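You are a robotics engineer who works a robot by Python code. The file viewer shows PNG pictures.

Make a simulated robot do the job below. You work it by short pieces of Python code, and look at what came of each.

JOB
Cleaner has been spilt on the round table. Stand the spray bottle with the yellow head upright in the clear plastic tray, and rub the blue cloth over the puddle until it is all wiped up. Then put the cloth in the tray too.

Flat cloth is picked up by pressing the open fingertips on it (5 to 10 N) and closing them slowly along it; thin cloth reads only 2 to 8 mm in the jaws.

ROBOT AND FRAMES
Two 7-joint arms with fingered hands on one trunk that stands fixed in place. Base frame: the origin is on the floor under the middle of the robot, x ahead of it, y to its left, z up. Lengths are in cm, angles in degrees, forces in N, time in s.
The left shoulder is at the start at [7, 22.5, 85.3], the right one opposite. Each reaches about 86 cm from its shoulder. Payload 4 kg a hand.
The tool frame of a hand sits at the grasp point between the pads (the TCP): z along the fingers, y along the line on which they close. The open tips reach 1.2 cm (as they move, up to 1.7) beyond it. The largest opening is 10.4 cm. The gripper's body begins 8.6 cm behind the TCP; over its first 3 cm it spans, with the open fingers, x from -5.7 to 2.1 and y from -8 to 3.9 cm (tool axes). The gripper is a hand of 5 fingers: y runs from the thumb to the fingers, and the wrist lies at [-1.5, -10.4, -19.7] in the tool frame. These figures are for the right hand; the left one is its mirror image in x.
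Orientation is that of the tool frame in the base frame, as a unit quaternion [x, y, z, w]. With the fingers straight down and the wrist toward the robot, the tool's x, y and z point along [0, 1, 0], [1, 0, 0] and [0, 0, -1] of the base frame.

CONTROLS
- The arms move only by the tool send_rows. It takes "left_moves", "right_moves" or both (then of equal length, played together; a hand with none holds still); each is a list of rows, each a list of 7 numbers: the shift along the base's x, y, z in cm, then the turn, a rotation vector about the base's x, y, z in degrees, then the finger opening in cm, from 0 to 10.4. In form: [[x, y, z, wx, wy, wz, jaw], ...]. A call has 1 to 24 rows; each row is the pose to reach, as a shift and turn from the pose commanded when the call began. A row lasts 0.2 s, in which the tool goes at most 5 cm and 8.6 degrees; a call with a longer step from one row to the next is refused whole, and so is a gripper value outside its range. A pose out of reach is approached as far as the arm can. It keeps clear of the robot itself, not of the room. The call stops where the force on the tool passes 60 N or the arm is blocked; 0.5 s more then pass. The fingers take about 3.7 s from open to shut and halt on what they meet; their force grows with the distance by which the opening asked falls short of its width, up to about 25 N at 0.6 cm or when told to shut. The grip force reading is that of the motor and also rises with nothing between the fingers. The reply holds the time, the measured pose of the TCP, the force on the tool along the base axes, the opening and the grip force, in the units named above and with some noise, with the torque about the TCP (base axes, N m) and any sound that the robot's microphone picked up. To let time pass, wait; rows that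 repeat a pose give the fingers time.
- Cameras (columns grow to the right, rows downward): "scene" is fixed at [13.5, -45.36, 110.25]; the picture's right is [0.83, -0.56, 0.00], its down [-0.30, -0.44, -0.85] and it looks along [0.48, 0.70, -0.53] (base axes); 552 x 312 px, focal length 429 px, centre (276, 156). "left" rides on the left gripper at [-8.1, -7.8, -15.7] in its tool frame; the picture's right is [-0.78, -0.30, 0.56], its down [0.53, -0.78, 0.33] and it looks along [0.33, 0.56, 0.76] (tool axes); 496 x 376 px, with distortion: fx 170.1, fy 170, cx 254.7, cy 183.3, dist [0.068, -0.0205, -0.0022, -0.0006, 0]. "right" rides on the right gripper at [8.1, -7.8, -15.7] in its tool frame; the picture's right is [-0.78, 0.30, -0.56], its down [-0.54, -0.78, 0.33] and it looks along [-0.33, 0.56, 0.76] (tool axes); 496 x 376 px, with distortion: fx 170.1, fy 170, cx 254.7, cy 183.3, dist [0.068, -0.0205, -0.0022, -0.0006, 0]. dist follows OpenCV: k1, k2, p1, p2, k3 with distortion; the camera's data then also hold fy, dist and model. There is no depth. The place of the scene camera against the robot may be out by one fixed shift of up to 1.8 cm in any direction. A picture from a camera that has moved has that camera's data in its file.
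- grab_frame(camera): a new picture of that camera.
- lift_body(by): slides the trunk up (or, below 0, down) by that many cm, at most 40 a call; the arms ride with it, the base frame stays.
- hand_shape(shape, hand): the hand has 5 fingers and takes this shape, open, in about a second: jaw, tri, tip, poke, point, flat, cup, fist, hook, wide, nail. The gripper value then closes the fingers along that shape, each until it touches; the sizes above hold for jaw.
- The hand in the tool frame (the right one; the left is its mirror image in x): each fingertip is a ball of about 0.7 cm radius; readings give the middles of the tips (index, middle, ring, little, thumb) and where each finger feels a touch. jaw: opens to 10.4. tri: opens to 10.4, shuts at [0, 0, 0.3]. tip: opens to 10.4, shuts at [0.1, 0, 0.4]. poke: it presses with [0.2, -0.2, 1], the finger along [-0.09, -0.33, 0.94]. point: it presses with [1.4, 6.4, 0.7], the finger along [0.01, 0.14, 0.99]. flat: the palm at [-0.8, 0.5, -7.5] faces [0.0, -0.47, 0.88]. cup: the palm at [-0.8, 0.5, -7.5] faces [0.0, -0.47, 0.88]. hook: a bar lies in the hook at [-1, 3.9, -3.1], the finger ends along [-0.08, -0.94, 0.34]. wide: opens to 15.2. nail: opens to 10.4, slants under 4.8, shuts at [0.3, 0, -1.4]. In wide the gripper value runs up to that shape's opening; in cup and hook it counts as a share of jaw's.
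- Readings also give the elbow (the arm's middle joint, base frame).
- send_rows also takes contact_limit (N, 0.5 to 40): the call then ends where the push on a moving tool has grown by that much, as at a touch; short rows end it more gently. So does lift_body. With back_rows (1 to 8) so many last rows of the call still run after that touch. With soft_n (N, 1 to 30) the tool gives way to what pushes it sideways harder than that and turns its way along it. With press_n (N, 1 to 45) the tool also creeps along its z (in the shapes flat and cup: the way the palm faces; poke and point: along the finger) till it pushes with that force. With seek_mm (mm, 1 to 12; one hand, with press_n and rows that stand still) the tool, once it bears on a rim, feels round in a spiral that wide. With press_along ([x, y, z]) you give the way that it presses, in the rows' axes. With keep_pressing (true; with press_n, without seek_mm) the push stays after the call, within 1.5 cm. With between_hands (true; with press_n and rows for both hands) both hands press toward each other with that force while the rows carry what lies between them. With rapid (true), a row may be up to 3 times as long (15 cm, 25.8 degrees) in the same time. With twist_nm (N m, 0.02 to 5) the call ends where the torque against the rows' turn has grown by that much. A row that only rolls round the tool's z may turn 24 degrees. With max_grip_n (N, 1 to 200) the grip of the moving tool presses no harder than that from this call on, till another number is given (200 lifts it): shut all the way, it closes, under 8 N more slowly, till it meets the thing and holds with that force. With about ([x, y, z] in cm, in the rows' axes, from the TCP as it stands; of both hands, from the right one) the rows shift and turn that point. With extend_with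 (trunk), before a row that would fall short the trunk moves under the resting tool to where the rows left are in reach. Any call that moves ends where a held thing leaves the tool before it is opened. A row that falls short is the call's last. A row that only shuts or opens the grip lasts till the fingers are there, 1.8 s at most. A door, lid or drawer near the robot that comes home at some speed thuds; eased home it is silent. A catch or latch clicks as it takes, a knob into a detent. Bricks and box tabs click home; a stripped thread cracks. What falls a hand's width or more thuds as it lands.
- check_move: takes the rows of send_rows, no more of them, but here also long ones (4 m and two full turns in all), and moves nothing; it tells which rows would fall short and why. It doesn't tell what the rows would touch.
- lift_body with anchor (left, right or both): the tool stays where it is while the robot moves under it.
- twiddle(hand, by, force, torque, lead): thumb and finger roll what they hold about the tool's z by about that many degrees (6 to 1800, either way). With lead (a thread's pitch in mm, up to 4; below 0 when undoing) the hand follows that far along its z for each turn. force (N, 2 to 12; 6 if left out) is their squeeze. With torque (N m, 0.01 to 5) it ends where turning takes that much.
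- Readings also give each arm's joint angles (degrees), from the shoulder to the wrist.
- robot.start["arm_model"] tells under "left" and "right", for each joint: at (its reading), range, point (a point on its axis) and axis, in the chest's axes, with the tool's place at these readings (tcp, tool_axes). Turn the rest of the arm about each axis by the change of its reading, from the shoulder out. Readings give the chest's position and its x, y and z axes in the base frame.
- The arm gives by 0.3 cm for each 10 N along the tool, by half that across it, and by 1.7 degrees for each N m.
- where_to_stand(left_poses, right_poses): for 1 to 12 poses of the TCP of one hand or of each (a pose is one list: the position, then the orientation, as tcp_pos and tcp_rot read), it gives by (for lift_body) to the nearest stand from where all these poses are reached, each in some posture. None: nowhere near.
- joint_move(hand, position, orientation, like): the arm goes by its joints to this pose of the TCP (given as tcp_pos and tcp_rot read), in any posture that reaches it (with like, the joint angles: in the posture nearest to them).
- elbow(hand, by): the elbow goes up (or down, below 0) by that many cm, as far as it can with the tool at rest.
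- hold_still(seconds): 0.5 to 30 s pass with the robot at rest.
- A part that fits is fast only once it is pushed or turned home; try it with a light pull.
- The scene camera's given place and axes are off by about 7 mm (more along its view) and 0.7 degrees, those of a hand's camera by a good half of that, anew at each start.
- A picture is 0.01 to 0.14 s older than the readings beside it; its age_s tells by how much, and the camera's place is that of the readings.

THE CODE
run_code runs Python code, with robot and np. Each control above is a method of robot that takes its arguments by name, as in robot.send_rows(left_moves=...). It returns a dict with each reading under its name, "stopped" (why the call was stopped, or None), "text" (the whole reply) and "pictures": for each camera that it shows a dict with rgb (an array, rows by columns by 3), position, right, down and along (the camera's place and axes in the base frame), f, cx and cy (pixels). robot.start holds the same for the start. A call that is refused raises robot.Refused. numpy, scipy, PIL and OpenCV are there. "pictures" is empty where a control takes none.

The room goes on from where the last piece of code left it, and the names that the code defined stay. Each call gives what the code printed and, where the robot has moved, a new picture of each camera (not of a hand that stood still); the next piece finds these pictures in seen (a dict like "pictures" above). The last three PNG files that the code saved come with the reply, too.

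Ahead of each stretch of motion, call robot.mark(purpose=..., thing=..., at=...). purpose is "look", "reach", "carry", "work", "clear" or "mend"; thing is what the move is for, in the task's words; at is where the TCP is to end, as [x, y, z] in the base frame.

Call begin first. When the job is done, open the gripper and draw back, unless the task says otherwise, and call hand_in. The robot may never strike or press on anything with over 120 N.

Request:
begin()

```text
The code runs in /workdir/runs/start0.
time_s: 0.0
left_tcp_pos: [48.27, 32.91, 80.21]
left_tcp_rot: [0.707, 0.707, 0.0, 0.0]
left_ft_force: [0.1, 0.4, 0.1]
left_wrist_torque: [-0.03, -0.01, -0.04]
left_gripper_width: 10.38
left_grasp_force: 0.0
left_shape: jaw
left_fingertips: [[-0.64, 5.8, 0.34], [1.01, 5.95, 0.44], [2.72, 5.99, 0.01], [4.32, 5.69, -1.94], [0.01, -5.88, 0.2]]
left_joint angles: [55.2, 51.8, -11.4, 118.9, 61.2, -115.0, 32.6]
left_elbow: [25.35, 48.17, 75.21]
right_tcp_pos: [59.11, -15.08, 79.0]
right_tcp_rot: [0.707, 0.707, 0.0, 0.0]
right_ft_force: [0.0, 0.6, 1.1]
right_wrist_torque: [-0.01, 0.02, 0.01]
right_gripper_width: 10.38
right_grasp_force: 0.1
right_shape: jaw
right_fingertips: [[0.64, 5.8, 0.31], [-1.06, 5.87, 0.44], [-2.77, 6.0, 0.05], [-4.3, 5.67, -1.92], [-0.02, -5.79, 0.15]]
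right_joint angles: [75.4, 28.7, -44.4, 100.1, 47.5, -107.3, 46.1]
right_elbow: [35.84, -37.07, 79.06]
trunk travel left (down, up): [-34.8, 59.2]
chest position: [0.07, -0.04, 85.28]
chest axes: [[1.0, -0.0002, -0.0002], [0.0002, 1.0, -0.0001], [0.0002, 0.0001, 1.0]]
at 0 s; pictures: scene, right, left
```

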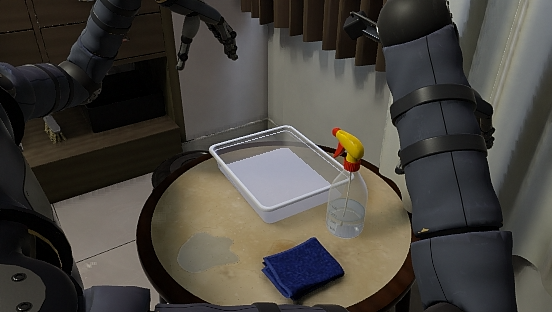

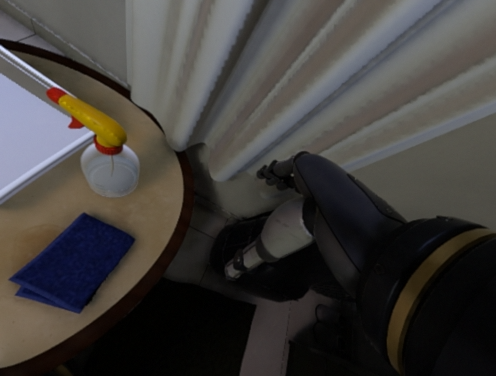

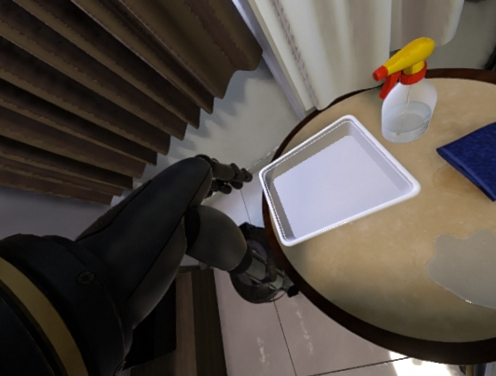

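```python
import cv2, json
from PIL import Image
S=robot.start
print(S.keys())
for k,p in S['pictures'].items():
    print(k,{a:(b if a!='rgb' else b.shape) for a,b in p.items()})
    im=Image.fromarray(p['rgb']); im.resize((im.width*3,im.height*3),Image.LANCZOS).save(f'{k}0.png')
print(S['arm_model'])
```

```text
dict_keys(['stopped', 'text', 'time_s', 'left_tcp_pos', 'left_tcp_rot', 'left_ft_force', 'left_wrist_torque', 'left_gripper_width', 'left_grasp_force', 'left_shape', 'left_fingertips', 'left_joint angles', 'left_elbow', 'right_tcp_pos', 'right_tcp_rot', 'right_ft_force', 'right_wrist_torque', 'right_gripper_width', 'right_grasp_force', 'right_shape', 'right_fingertips', 'right_joint angles', 'right_elbow', 'trunk travel left (down, up)', 'chest position', 'chest axes', 'pictures', 'arm_model'])
scene {'position': array([ 13.5 , -45.36, 110.25]), 'right': array([ 0.8271, -0.5621,  0.    ]), 'down': array([-0.2989, -0.4397, -0.8469]), 'along': array([ 0.4761,  0.7005, -0.5317]), 'f': 428.6, 'cx': 276.0, 'cy': 156.0, 'age_s': 0.087, 'rgb': (312, 552, 3)}
right {'position': array([51.28, -6.96, 94.63]), 'right': array([ 0.2963, -0.7752,  0.5579]), 'down': array([-0.7769, -0.5355, -0.3313]), 'along': array([ 0.5556, -0.3352, -0.7609]), 'f': 170.1, 'cx': 254.7, 'cy': 183.3, 'fy': 170.0, 'dist': array([ 0.068 , -0.0205, -0.0022, -0.0006,  0.    ]), 'model': 'radial', 'age_s': 0.036, 'rgb': (376, 496, 3)}
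left {'position': array([40.41, 24.63, 95.85]), 'right': array([-0.2949, -0.7767, -0.5567]), 'down': array([-0.7773,  0.5338, -0.3329]), 'along': array([ 0.5556,  0.3346, -0.7611]), 'f': 170.1, 'cx': 254.7, 'cy': 183.3, 'fy': 170.0, 'dist': array([ 0.068 , -0.0205, -0.0022, -0.0006,  0.    ]), 'model': 'radial', 'age_s': 0.027, 'rgb': (376, 496, 3)}
{'left': {'at': [55.23, 51.8, -11.43, 118.94, 61.15, -115.01, 32.58], 'range': [[-66.0, 170.0], [-23.0, 147.0], [-147.0, 147.0], [2.0, 144.0], [-164.0, 164.0], [-115.0, 115.0], [-172.0, 172.0]], 'point': [[6.99, 15.49, 0.01], [6.99, 22.49, 0.01], [12.02, 30.27, -3.48], [25.12, 48.18, -10.19], [30.2, 44.6, -2.2], [37.69, 34.32, 14.61], [41.0, 34.32, 10.22]], 'axis': [[0.0, -1.0, -0.0001], [0.5701, -0.0001, 0.8215], [-0.508, -0.7859, 0.3525], [0.5198, -0.606, -0.6021], [-0.3552, 0.4877, -0.7975], [-0.4297, -0.8428, -0.324], [-0.6022, 0.0002, 0.7983]], 'slides': [False, False, False, False, False, False, False], 'tcp': [48.14, 32.82, -5.11], 'tool_axes': [[-0.0001, 1.0, -0.0003], [1.0, 0.0001, 0.0005], [0.0005, -0.0003, -1.0]]}, 'right': {'at': [75.36, 28.69, -44.36, 100.06, 47.45, -107.33, 46.07], 'range': [[-66.0, 170.0], [-23.0, 147.0], [-147.0, 147.0], [2.0, 144.0], [-164.0, 164.0], [-115.0, 115.0], [-172.0, 172.0]], 'point': [[6.99, -15.51, 0.01], [6.99, -22.51, 0.01], [15.39, -27.26, -2.19], [36.01, -37.12, -6.09], [41.32, -31.03, 0.0], [48.68, -16.53, 13.41], [51.99, -16.53, 9.02]], 'axis': [[0.0, -1.0, -0.0001], [-0.2525, 0.0001, -0.9676], [0.8488, -0.4801, -0.2216], [-0.1555, -0.6272, 0.7632], [0.3492, 0.6878, 0.6364], [0.5756, -0.6934, 0.4335], [0.6018, 0.0003, -0.7986]], 'slides': [False, False, False, False, False, False, False], 'tcp': [59.12, -15.03, -6.31], 'tool_axes': [[-0.0007, 1.0, -0.0001], [1.0, 0.0007, 0.0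], [0.0, -0.0001, -1.0]]}}
at 0 s; pictures: scene0.png, right0.png, left0.png
```

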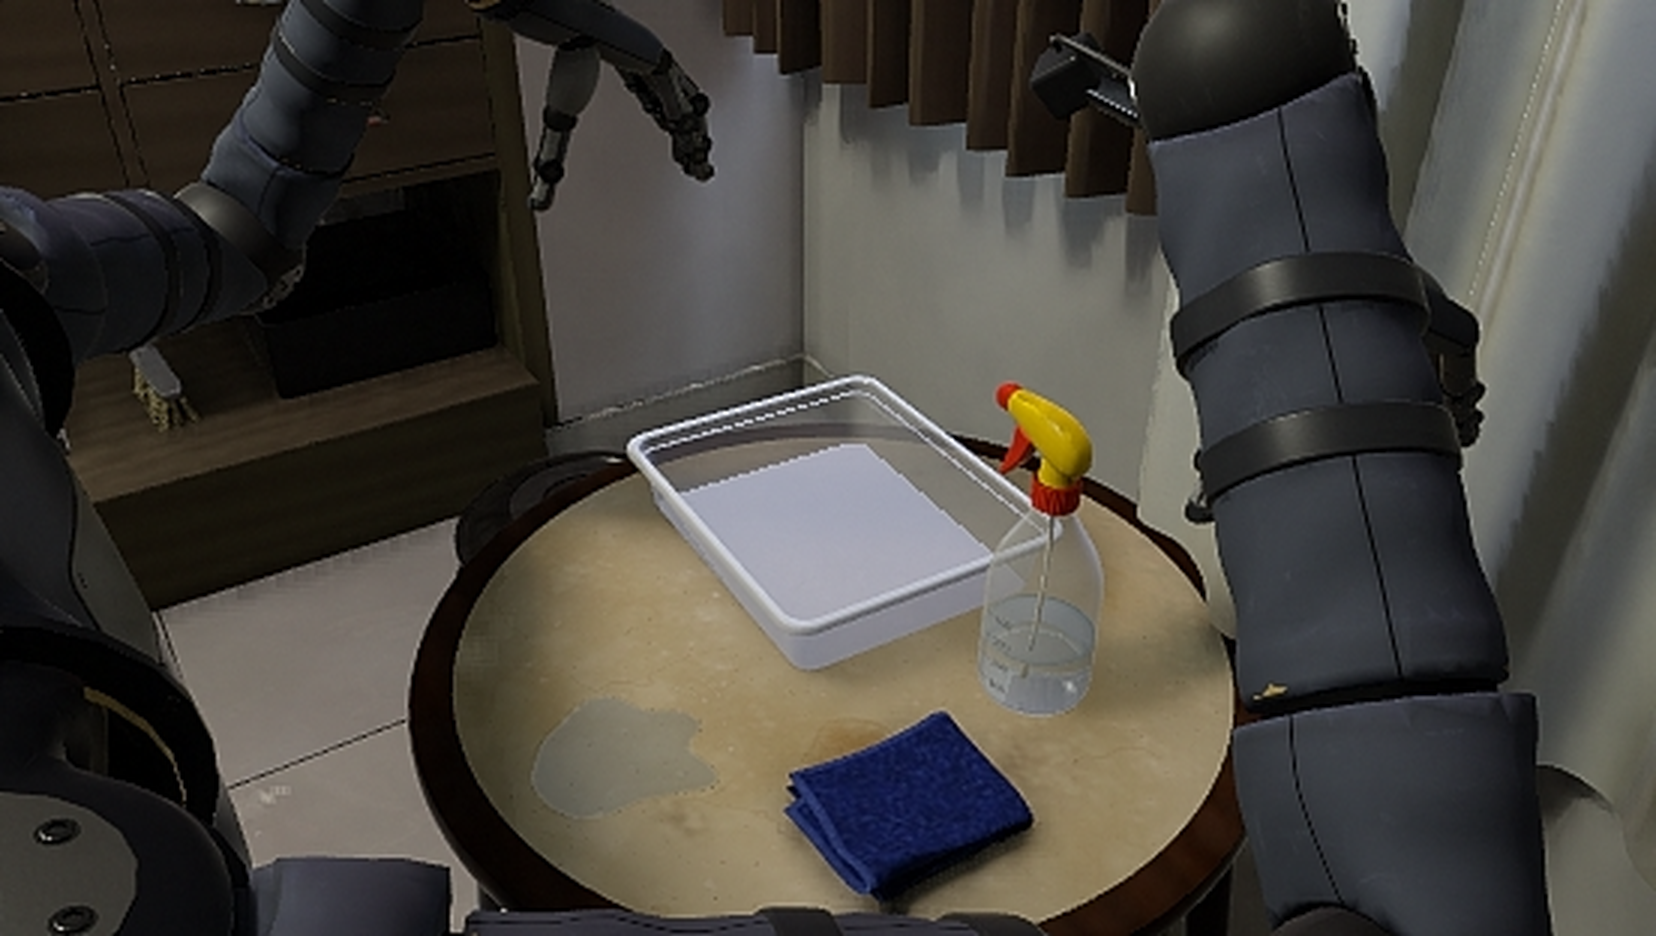

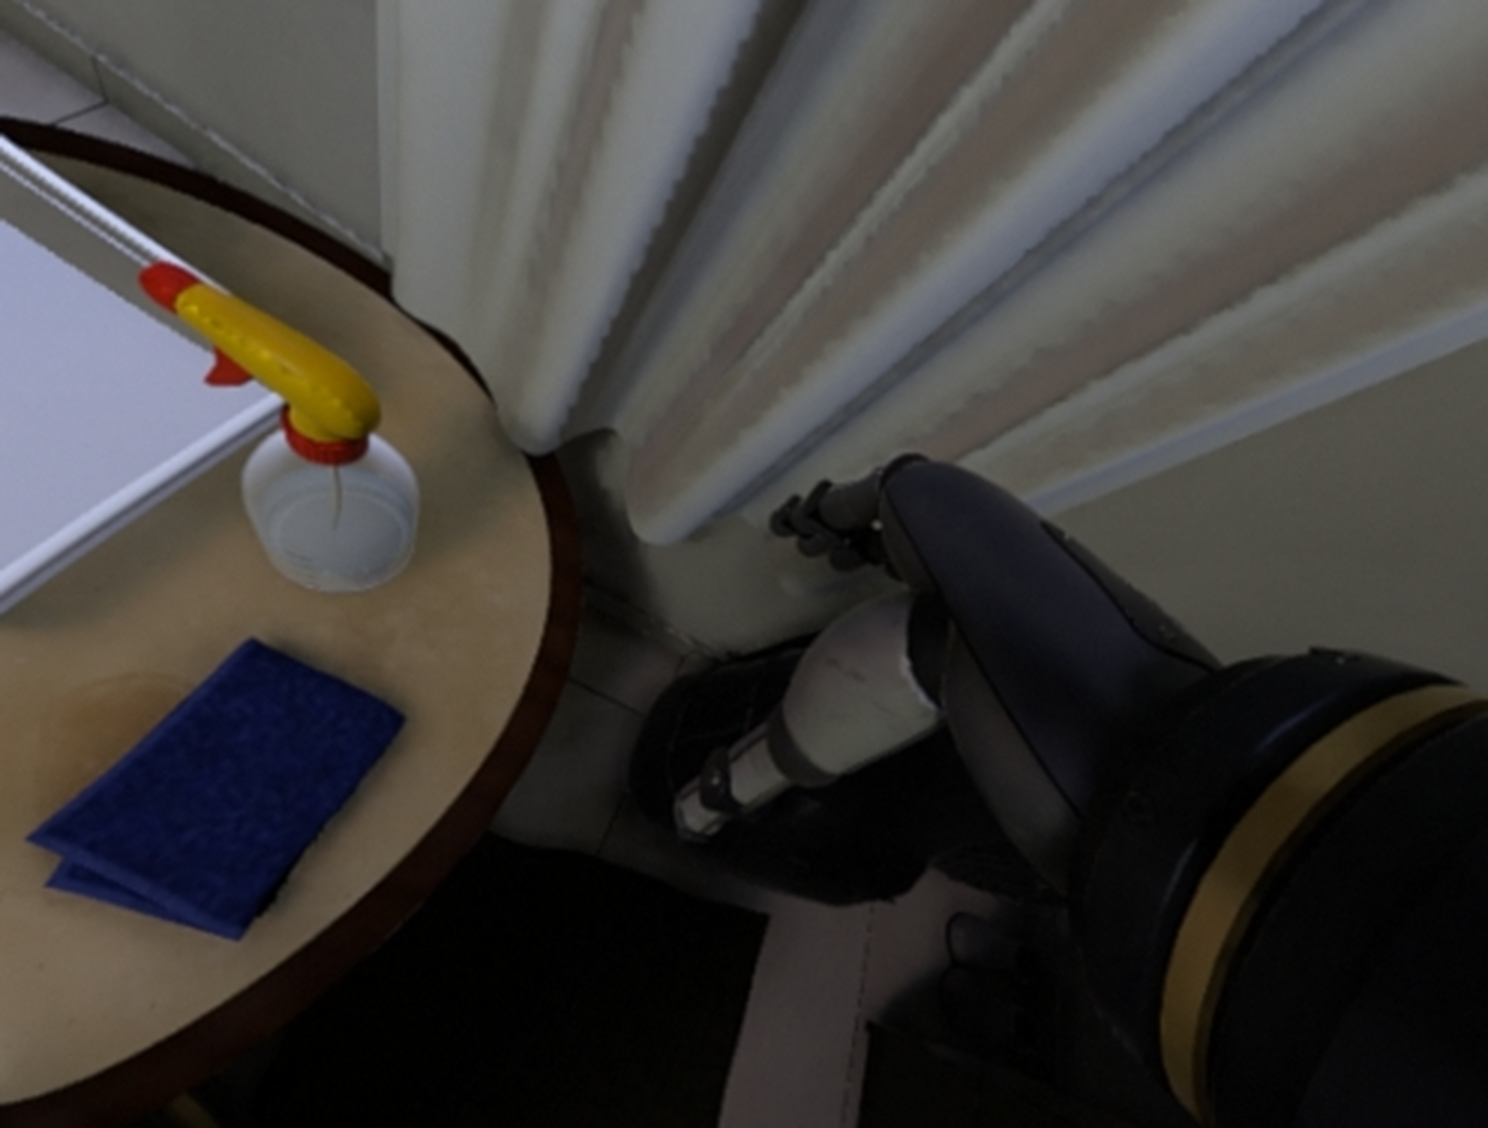

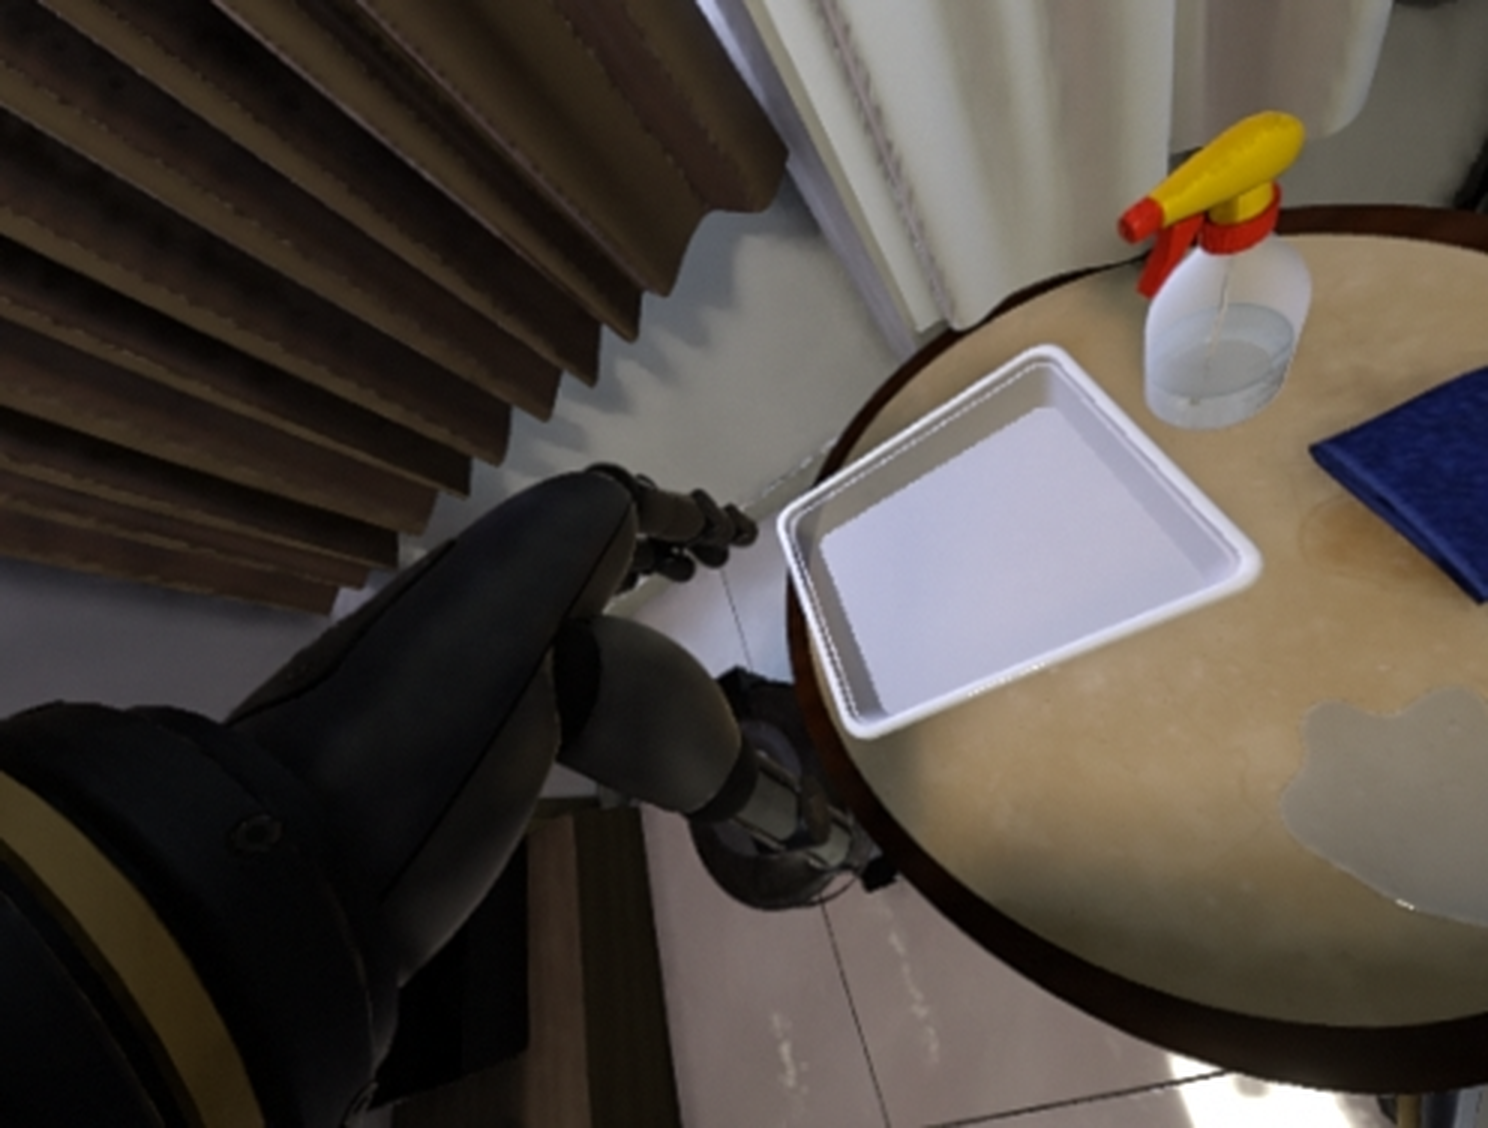

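```python
from scipy.spatial.transform import Rotation as Rot
np.set_printoptions(precision=2,suppress=True,linewidth=150)
def ray(p,u,v):
    if 'dist' in p:
        K=np.array([[p['f'],0,p['cx']],[0,p['fy'],p['cy']],[0,0,1]])
        x,y=cv2.undistortPointsIter(np.array([[[u,v]]],float),K,np.array(p['dist']),None,None,(3,100,1e-9))[0,0]
    else: x,y=(u-p['cx'])/p['f'],(v-p['cy'])/p['f']
    d=x*p['right']+y*p['down']+p['along']
    return np.array(p['position'],float),d/np.linalg.norm(d)
def proj(p,X):
    X=np.atleast_2d(np.array(X,float))-p['position']
    c=np.stack([X@p['right'],X@p['down'],X@p['along']],1)
    if 'dist' in p:
        K=np.array([[p['f'],0,p['cx']],[0,p['fy'],p['cy']],[0,0,1]])
        return cv2.projectPoints(c,np.zeros(3),np.zeros(3),K,np.array(p['dist']))[0][:,0]
    return np.stack([p['cx']+p['f']*c[:,0]/c[:,2],p['cy']+p['f']*c[:,1]/c[:,2]],1)
def tri(rs):
    A=np.zeros((3,3));b=np.zeros(3)
    for o,d in rs:
        M=np.eye(3)-np.outer(d,d);A+=M;b+=M@o
    X=np.linalg.solve(A,b)
    return X,[np.linalg.norm(np.cross(X-o,d)).round(2) for o,d in rs]
def onz(p,u,v,z):
    o,d=ray(p,u,v);return o+d*(z-o[2])/d[2]
P0=S['pictures']
def T(s=3,P=P0,**k): return tri([ray(P[c],u/s,v/s) for c,(u,v) in k.items()])
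pts={'nozzle':dict(scene=(1003,394),right=(150,277),left=(1132,227)),
'cloth_far':dict(scene=(943,712),right=(251,638),left=(1311,447)),
'cloth_left':dict(scene=(790,774),right=(28,838),left=(1481,602)),
'cloth_right':dict(scene=(1032,818),right=(405,717)),
'cloth_near':dict(scene=(872,893),right=(240,938)),
'collar':dict(scene=(1056,497),right=(326,437),left=(1240,222)),
'trigger':dict(scene=(1002,472),right=(207,381),left=(1143,294)),
'trayNR':dict(scene=(800,630),left=(1255,568)),
'trayNL':dict(scene=(632,444),left=(862,735)),
'trayFL':dict(scene=(863,378),left=(782,520)),
'trayFR':dict(scene=(1060,530),left=(1047,349)),
'floorFL':dict(scene=(866,444),left=(822,540)),
'pud_notch':dict(scene=(650,711),left=(1303,752)),
'pud_notch2':dict(scene=(692,745),left=(1388,715)),
}
for k,v in pts.items():
    print(k,*T(**v))
    if len(v)==3: print('   hands',*T(right=v['right'],left=v['left']))
```

```text
nozzle [64.07  9.63 69.27] [np.float64(0.63), np.float64(0.29), np.float64(0.41)]
   hands [63.77  9.81 69.19] [np.float64(0.13), np.float64(0.13)]
cloth_far [55.81  3.87 49.79] [np.float64(0.63), np.float64(0.27), np.float64(0.79)]
   hands [55.75  3.8  48.62] [np.float64(0.36), np.float64(0.36)]
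cloth_left [43.9   4.83 49.94] [np.float64(0.81), np.float64(0.38), np.float64(1.05)]
   hands [43.45  4.78 48.38] [np.float64(0.47), np.float64(0.47)]
cloth_right [55.18 -6.23 49.71] [np.float64(0.12), np.float64(0.12)]
cloth_near [43.01 -6.17 51.06] [np.float64(0.13), np.float64(0.13)]
collar [64.06  3.92 64.21] [np.float64(0.7), np.float64(0.26), np.float64(0.48)]
   hands [63.79  4.08 64.  ] [np.float64(0.14), np.float64(0.14)]
trigger [63.99  8.97 63.55] [np.float64(0.62), np.float64(0.33), np.float64(0.31)]
   hands [63.75  9.12 63.35] [np.float64(0.04), np.float64(0.04)]
trayNR [49.53 12.49 54.1 ] [np.float64(0.87), np.float64(0.87)]
trayNL [50.5  39.92 55.06] [np.float64(1.08), np.float64(1.08)]
trayFL [74.43 39.93 53.58] [np.float64(0.99), np.float64(0.99)]
trayFR [72.64 11.3  53.76] [np.float64(0.8), np.float64(0.8)]
floorFL [73.59 38.47 47.42] [np.float64(1.18), np.float64(1.18)]
pud_notch [39.85 16.44 48.99] [np.float64(0.7), np.float64(0.7)]
pud_notch2 [40.37 11.84 49.13] [np.float64(0.91), np.float64(0.91)]
at 0 s; pictures: none, as the robot has not moved
```

```python
from scipy.optimize import least_squares
def tips(r,h):
    R=Rot.from_quat(r[h+'_tcp_rot']);return R.apply(r[h+'_fingertips'])+r[h+'_tcp_pos']
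print(proj(P0['scene'],tips(S,'left'))*3, proj(P0['scene'],tips(S,'right'))*3)
print(proj(P0['left'],tips(S,'left'))*3, proj(P0['right'],tips(S,'right'))*3)
def adj(p,x):
    q=dict(p);B=np.stack([p['right'],p['down'],p['along']],1)
    B2=B@Rot.from_rotvec(np.radians(x[3:6])).as_matrix()
    q['position']=np.array(p['position'])+B@x[:3];q['right'],q['down'],q['along']=B2.T
    return q
rim={'scene':[(454,680),(480,597),(560,515),(470,750),(530,850),(600,897),(1233,700),(1200,800),(1130,880),(1190,590),(1120,520)],
'right':[(100,163),(250,222),(400,312),(490,402),(550,560),(520,720),(400,880),(200,1025),(20,1097)],
'left':[(1000,320),(900,395),(1350,235),(1470,250),(808,640),(870,785),(1000,910),(1200,1005),(1400,1025)]}
names=list(pts)
known=[('scene',tips(S,'left')[4],(541,201)),('scene',tips(S,'right')[4],(1196,513))]
def res(x):
    C={c:adj(P0[c],x[6*i:6*i+6]) for i,c in enumerate(['scene','right','left'])}
    r=list(x[:3]/1.2)+list(x[3:6]/0.5)+list(x[6:9]/0.3)+list(x[9:12]/0.3)+list(x[12:15]/0.3)+list(x[15:18]/0.3)
    cx,cy,cz,R=x[18:22]
    for i,n in enumerate(names):
        X=x[22+3*i:25+3*i]
        for c,uv in pts[n].items():
            r+=list((proj(C[c],X)[0]-np.array(uv)/3)/1.0)
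        if n.startswith('pud'): r.append((X[2]-cz)/0.1)
    for c,X,uv in known: r+=list((proj(C[c],X)[0]-np.array(uv)/3)/1.5)
    for c,l in rim.items():
        for u,v in l:
            X=onz(C[c],u/3,v/3,cz);r.append((np.hypot(X[0]-cx,X[1]-cy)-R)/0.4)
    return np.array(r)
x0=np.concatenate([np.zeros(18),[55,12,49,30]]+[T(**pts[n])[0] for n in names])
o=least_squares(res,x0,loss='soft_l1');x=o.x
print(x[:18].reshape(3,6),x[18:22],np.abs(o.fun).max())
for i,n in enumerate(names):print(n,x[22+3*i:25+3*i])
CAL={c:x[6*i:6*i+6] for i,c in enumerate(['scene','right','left'])}
C0={c:adj(P0[c],CAL[c]) for c in CAL}
def topview(p,z,xr=(20,90),yr=(-25,50),s=12):
    xs=np.arange(xr[1],xr[0],-1/s);ys=np.arange(yr[1],yr[0],-1/s)
    Y,X=np.meshgrid(ys,xs)
    W=np.stack([X.ravel(),Y.ravel(),np.full(X.size,z)],1)
    uv=proj(p,W)
    dd=W-p['position'];cs=dd@p['along']/np.linalg.norm(dd,axis=1)
    uv[cs<0.45]=-10
    uv=uv.reshape(*X.shape,2).astype(np.float32)-0.5
    im=cv2.remap(p['rgb'],uv[...,0],uv[...,1],cv2.INTER_CUBIC)
    im=np.ascontiguousarray(im)
    for a in range(xr[0],xr[1],5):
        for b in range(yr[0],yr[1],5):
            cv2.circle(im,(int((yr[1]-b)*s),int((xr[1]-a)*s)),1,(0,255,0),-1)
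        cv2.putText(im,str(a),(0,int((xr[1]-a)*s)),0,0.4,(0,255,0))
    for b in range(yr[0],yr[1],5): cv2.putText(im,str(b),(int((yr[1]-b)*s),12),0,0.4,(0,255,0))
    return im
for c in C0: Image.fromarray(topview(C0[c],x[20])).save(f'top_{c}.png')
```

```text
[[683.74 174.18]
 [674.43 168.63]
 [663.13 156.1 ]
 [646.99 124.26]
 [522.66 203.08]] [[1341.8   422.35]
 [1371.92  438.94]
 [1406.72  446.44]
 [1442.32  425.78]
 [1188.2   499.33]]
[[739.69 521.99]
 [712.26 540.52]
 [678.11 556.8 ]
 [621.64 567.25]
 [822.38 814.67]] [[785.8  519.96]
 [813.34 540.9 ]
 [847.39 556.06]
 [902.78 566.16]
 [702.38 810.55]]
[[-0.43 -0.74 -0.84 -0.49 -0.29 -0.85]
 [ 0.17 -0.25 -0.23 -0.09 -0.2   0.07]
 [ 0.11 -0.4   0.23  0.67 -0.15 -0.17]] [55.64 16.06 48.71 28.35] 2.242208609192934
nozzle [63.76  9.76 69.95]
cloth_far [55.9   3.9  50.14]
cloth_left [44.02  4.81 50.03]
cloth_right [55.15 -5.93 49.4 ]
cloth_near [42.77 -5.88 50.59]
collar [63.83  4.11 64.86]
trigger [63.71  9.08 64.19]
trayNR [49.55 12.47 54.27]
trayNL [50.47 40.02 54.75]
trayFL [73.46 39.17 54.69]
trayFR [72.25 11.28 54.63]
floorFL [73.   37.92 48.3 ]
pud_notch [40.01 16.37 48.7 ]
pud_notch2 [40.47 11.75 48.74]
at 0 s; pictures: top_scene.png, top_right.png, top_left.png
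```

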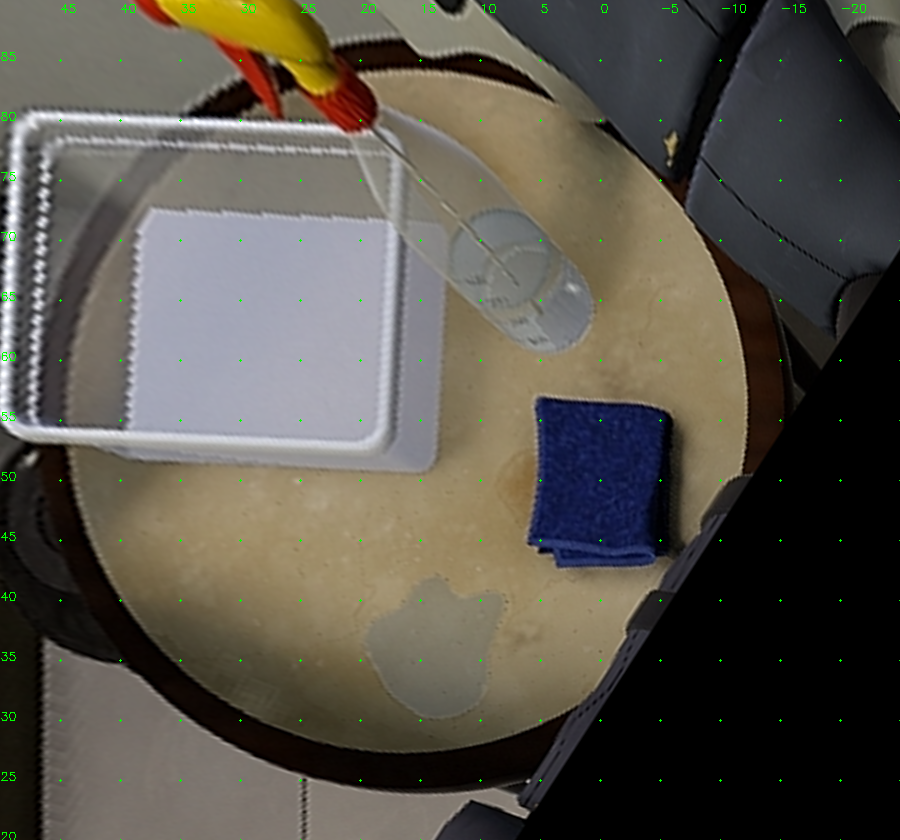

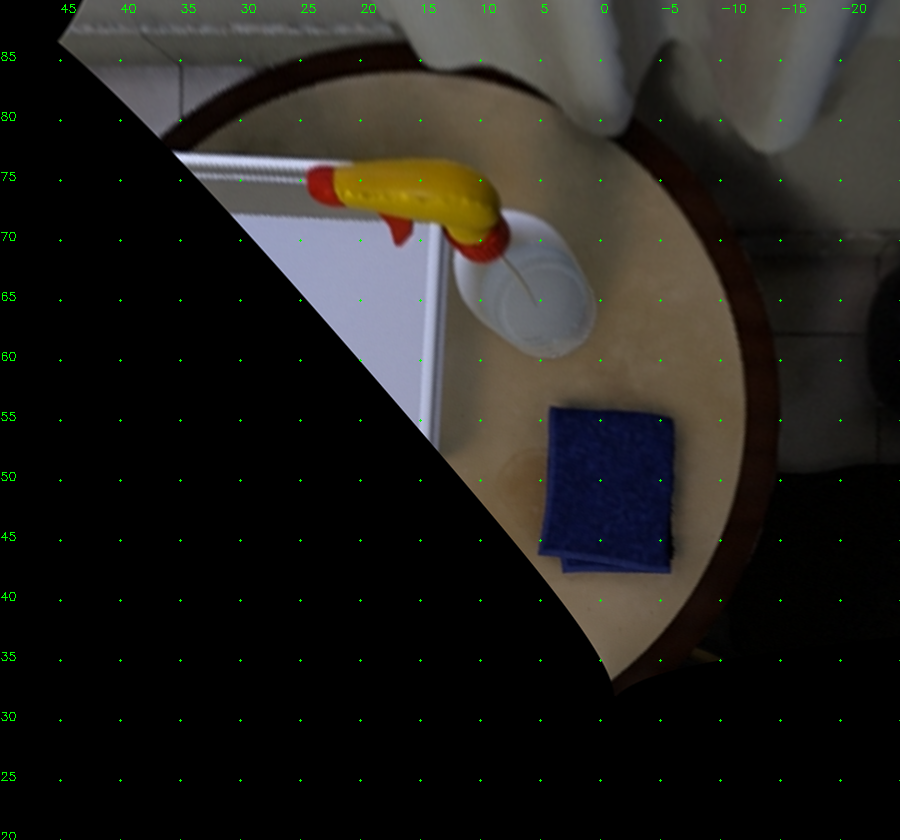

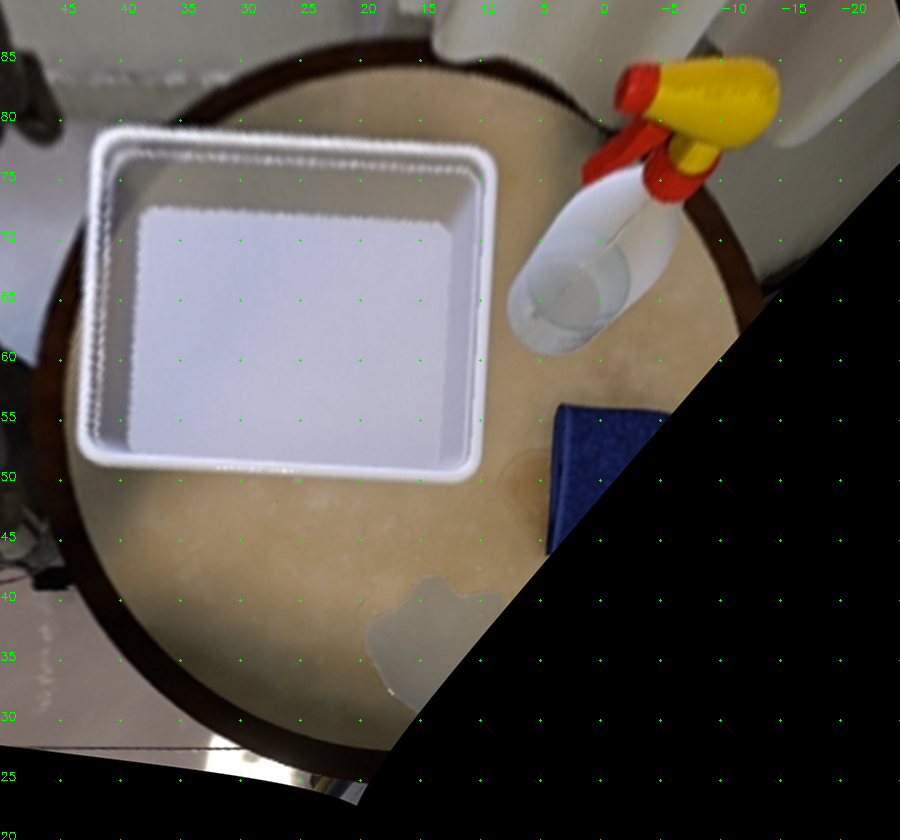

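```python
print('curtain',T(P=C0,scene=(1222,638),right=(538,452)),T(P=C0,scene=(1140,515),right=(395,295),left=(952,328)))
def crop(p,box,s,marks=None,name='c.png'):
    u0,v0,u1,v1=box
    im=np.array(Image.fromarray(p['rgb']).crop(box).resize(((u1-u0)*s,(v1-v0)*s),Image.BICUBIC))
    if marks is not None:
        for u,v in proj(p,marks): cv2.circle(im,(int((u-u0)*s),int((v-v0)*s)),1,(0,255,0),-1)
    Image.fromarray(im).save(name);return im
a=np.radians(np.arange(0,360,8))
BX,BY=63.9,4.1
M=np.concatenate([np.stack([BX+r*np.cos(a),BY+r*np.sin(a),0*a+z],1) for r,z in [(3.7,49.2),(3.7,53),(3.7,58),(1.5,64)]])
crop(C0['scene'],(300,115,400,250),8,M,'c1.png');crop(C0['right'],(30,75,160,210),7,M,'c2.png');crop(C0['left'],(355,25,460,155),7,M,'c3.png')
def side(head,tilt,hand='right'):
    h,t=np.radians([head,tilt])
    z=np.array([np.cos(t)*np.cos(h),np.cos(t)*np.sin(h),-np.sin(t)])
    y=np.array([np.sin(h),-np.cos(h),0])*(1 if hand=='right' else -1)
    return Rot.from_matrix(np.stack([np.cross(y,z),y,z],1))
DOWN=Rot.from_quat([0.70711,0.70711,0,0])
def down(yaw): return Rot.from_euler('z',yaw,degrees=True)*DOWN
cmd={h:(np.array(S[h+'_tcp_pos']),Rot.from_quat(S[h+'_tcp_rot']),10.4) for h in ['left','right']}
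def mkrows(h,poses):
    p0,R0,_=cmd[h]
    return [[*map(float,np.array(p)-p0),*map(float,(R*R0.inv()).as_rotvec(degrees=True)),float(j)] for p,R,j in poses]
def chk(h,poses):
    r=robot.check_move(**{h+'_moves':mkrows(h,poses)});print(r['text']);return r
G=side(60,28)
chk('right',[([59,-4.5,62],G,10.4),([64,4.3,56.7],G,10.4),([64,4.3,65],G,7),([65,20,65],side(70,28),7),([65,20,57],side(70,28),7),([64,31,65],side(75,28),7),([64,31,57],side(75,28),7)])
chk('right',[([49,-1,58],down(0),8),([49,-1,50.5],down(0),8),([42,8,51],down(45),1),([30,8,51],down(45),1),([30,20,51],down(45),1),([42,20,51],down(45),1),([58,20,65],down(45),1),([58,20,52],down(45),1)])
chk('left',[([49,-1,58],down(0),8),([49,-1,50.5],down(0),8),([42,8,51],down(-45),1),([30,8,51],down(-45),1),([30,20,51],down(-45),1),([42,20,51],down(-45),1),([58,31,65],down(0),1),([58,31,52],down(0),1)])
```

```text
curtain (array([77.53, -1.67, 50.98]), [np.float64(0.5), np.float64(0.5)]) (array([84.78, 14.32, 49.8 ]), [np.float64(0.12), np.float64(0.46), np.float64(0.54)])
every row is in reach
right fingertips at the last pose, as now bent (base frame): [[69.8, 30.1, 57.4], [69.7, 29.4, 55.8], [69.4, 28.3, 54.5], [68.6, 26.0, 54.1], [58.4, 32.8, 56.9]]
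every row is in reach
right fingertips at the last pose, as now bent (base frame): [[61.7, 24.6, 51.7], [63.0, 23.5, 51.6], [64.2, 22.3, 52.0], [65.1, 21.1, 53.9], [53.9, 15.9, 51.8]]
left hand would fall short: row 4, 5 (row 4: joint 4 at its end (1 is at the shoulder); short by 0.9 cm and 0.0 degrees; another posture of the arm reaches the last pose; with extend_with the robot looks for a place from which the rows are in reach)
left fingertips at the last pose, as now bent (base frame): [[63.7, 30.3, 51.7], [63.8, 32.0, 51.6], [63.9, 33.7, 52.0], [63.6, 35.2, 53.9], [52.0, 30.9, 51.8]]
at 0 s; pictures: scene, c1.png, c2.png, c3.png
```

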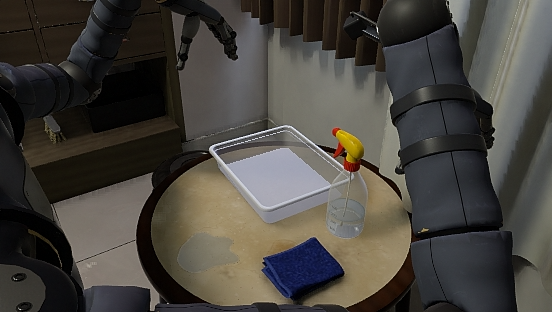

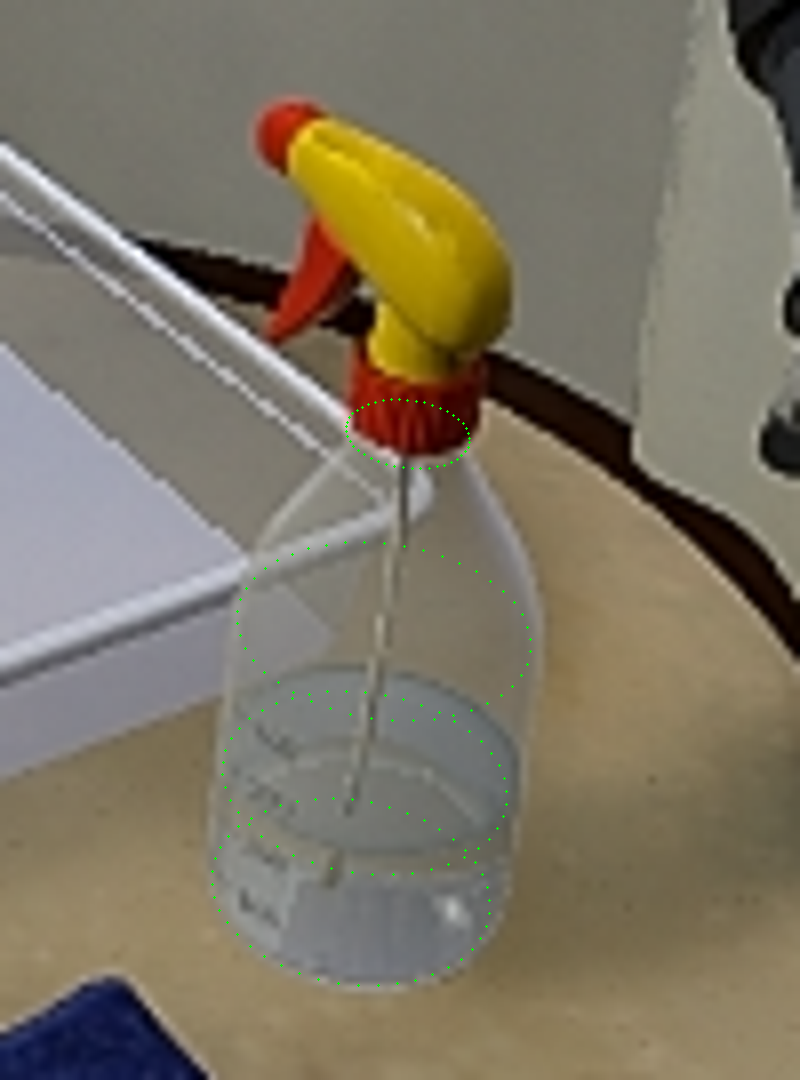

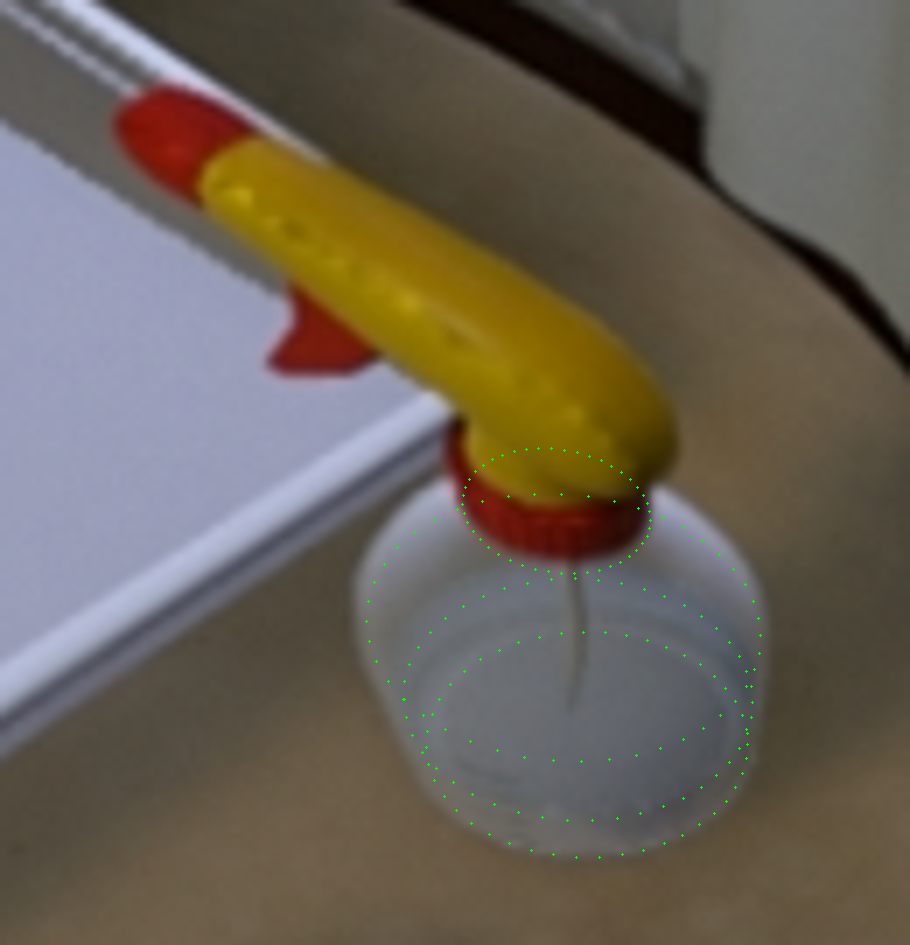

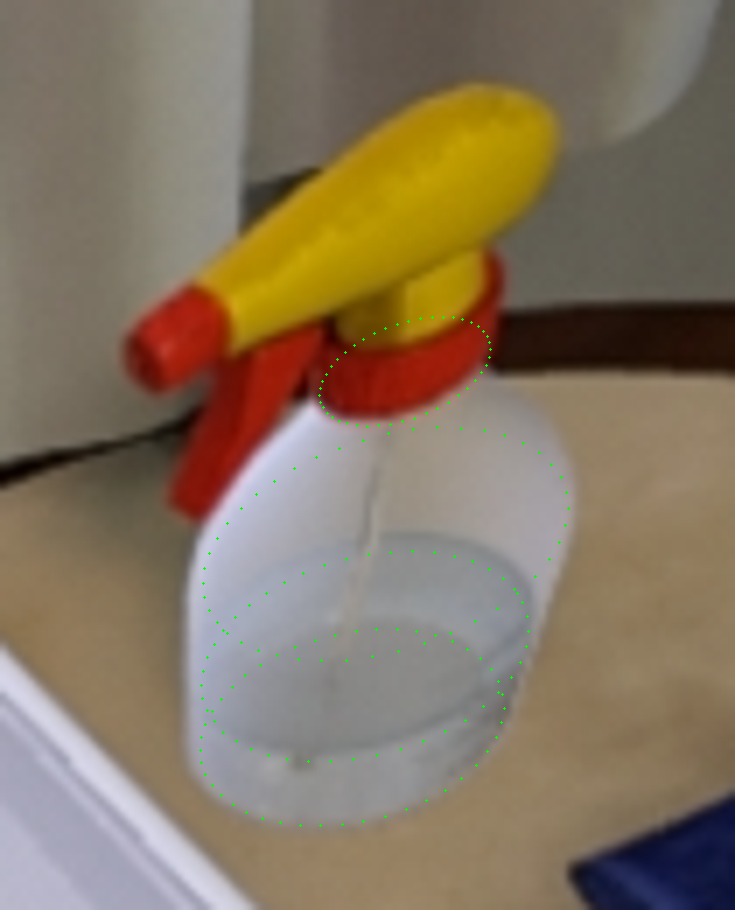

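```python
from scipy.interpolate import PchipInterpolator, CubicSpline
from math import comb
last=S
def sync(r,h='right'):
    cmd[h]=(np.array(r[h+'_tcp_pos']),Rot.from_quat(r[h+'_tcp_rot']),cmd[h][2])
def show(r,h='right'):
    print('\n'.join(l for l in r['text'].split('\n') if not l.startswith('left' if h=='right' else 'right') and not l.startswith('chest axes')))
def send(poses,h='right',quiet=False,**kw):
    global last
    r=robot.send_rows(**{h+'_moves':mkrows(h,poses)},**kw)
    p,R,j=poses[-1];cmd[h]=(np.array(p,float),R,j)
    if r['stopped'] or 'press_n' in kw: sync(r,h)
    last=r
    if not quiet: show(r,h)
    return r
def ease(t): return t*t*(3-2*t)
def bez(ctrl,R1=None,j1=None,n=10,h='right',rot_end=1.0):
    p0,R0,j0=cmd[h];R1=R0 if R1 is None else R1;j1=j0 if j1 is None else j1
    C=np.array([p0]+[np.array(c,float) for c in ctrl]);k=len(C)-1
    w=(R1*R0.inv()).as_rotvec();out=[]
    for i in range(1,n+1):
        s=ease(i/n)
        p=sum(comb(k,m)*s**m*(1-s)**(k-m)*C[m] for m in range(k+1))
        out.append((p,Rot.from_rotvec(w*ease(min(1,i/n/rot_end)))*R0,j1))
    return out
def cams(d): return {c:adj(p,CAL[c]) for c,p in d.items()}
BX,BY=64.05,4.08
G=side(75,28);hd=np.array([np.cos(np.radians(75)),np.sin(np.radians(75)),0])
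grasp=np.array([BX,BY,55.8])+0.3*hd
pre=grasp-8*hd+[0,0,2.5]
robot.mark(purpose='reach',thing='spray bottle with the yellow head',at=grasp.tolist())
r=send(bez([pre-5*hd+[0,0,4],pre],G,n=14))
```

```text
time_s: 3.1
right_tcp_pos: [62.17, -3.18, 58.31]
right_tcp_rot: [0.68, 0.522, 0.407, -0.315]
right_ft_force: [-0.2, 0.0, 0.6]
right_wrist_torque: [-0.03, 0.01, -0.03]
right_gripper_width: 10.38
right_grasp_force: 0.2
right_shape: jaw
right_fingertips: [[0.64, 5.8, 0.31], [-1.06, 5.87, 0.44], [-2.77, 6.0, 0.05], [-4.3, 5.67, -1.92], [-0.02, -5.79, 0.15]]
right_joint angles: [26.2, 22.8, -32.5, 98.3, 33.4, -39.8, 72.8]
right_elbow: [22.28, -34.42, 58.49]
right joints allow a turn about the tool's z of: [150.0, -300.0]
trunk travel left (down, up): [-34.8, 59.2]
chest position: [0.01, 0.07, 85.37]
at 3 s; pictures: scene, right
```

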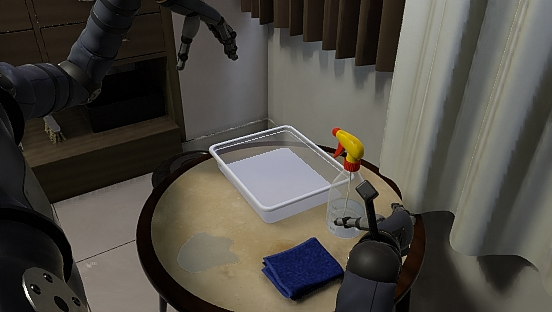

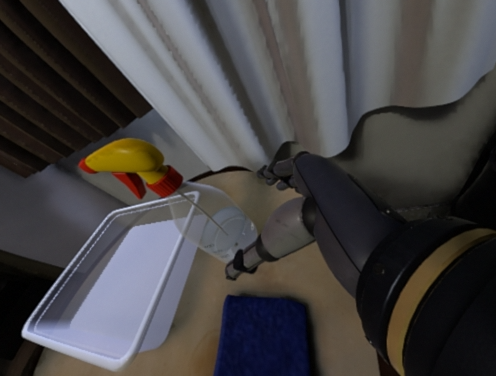

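```python
C1=cams(seen)
def botM(x,y,dz=0): return np.concatenate([np.stack([x+r*np.cos(a),y+r*np.sin(a),0*a+z+dz],1) for r,z in [(3.95,49.6),(3.95,53.3),(3.95,58),(1.6,64.3)]])
M=np.concatenate([botM(BX,BY),tips(last,'right')])
crop(C1['scene'],(300,115,430,270),7,M,'c1.png');crop(C1['right'],(70,125,310,300),5,M,'c2.png')
Image.fromarray(topview(C1['right'],48.7)).save('c3.png')
```

```text
at 3 s; pictures: c1.png, c2.png, c3.png
```

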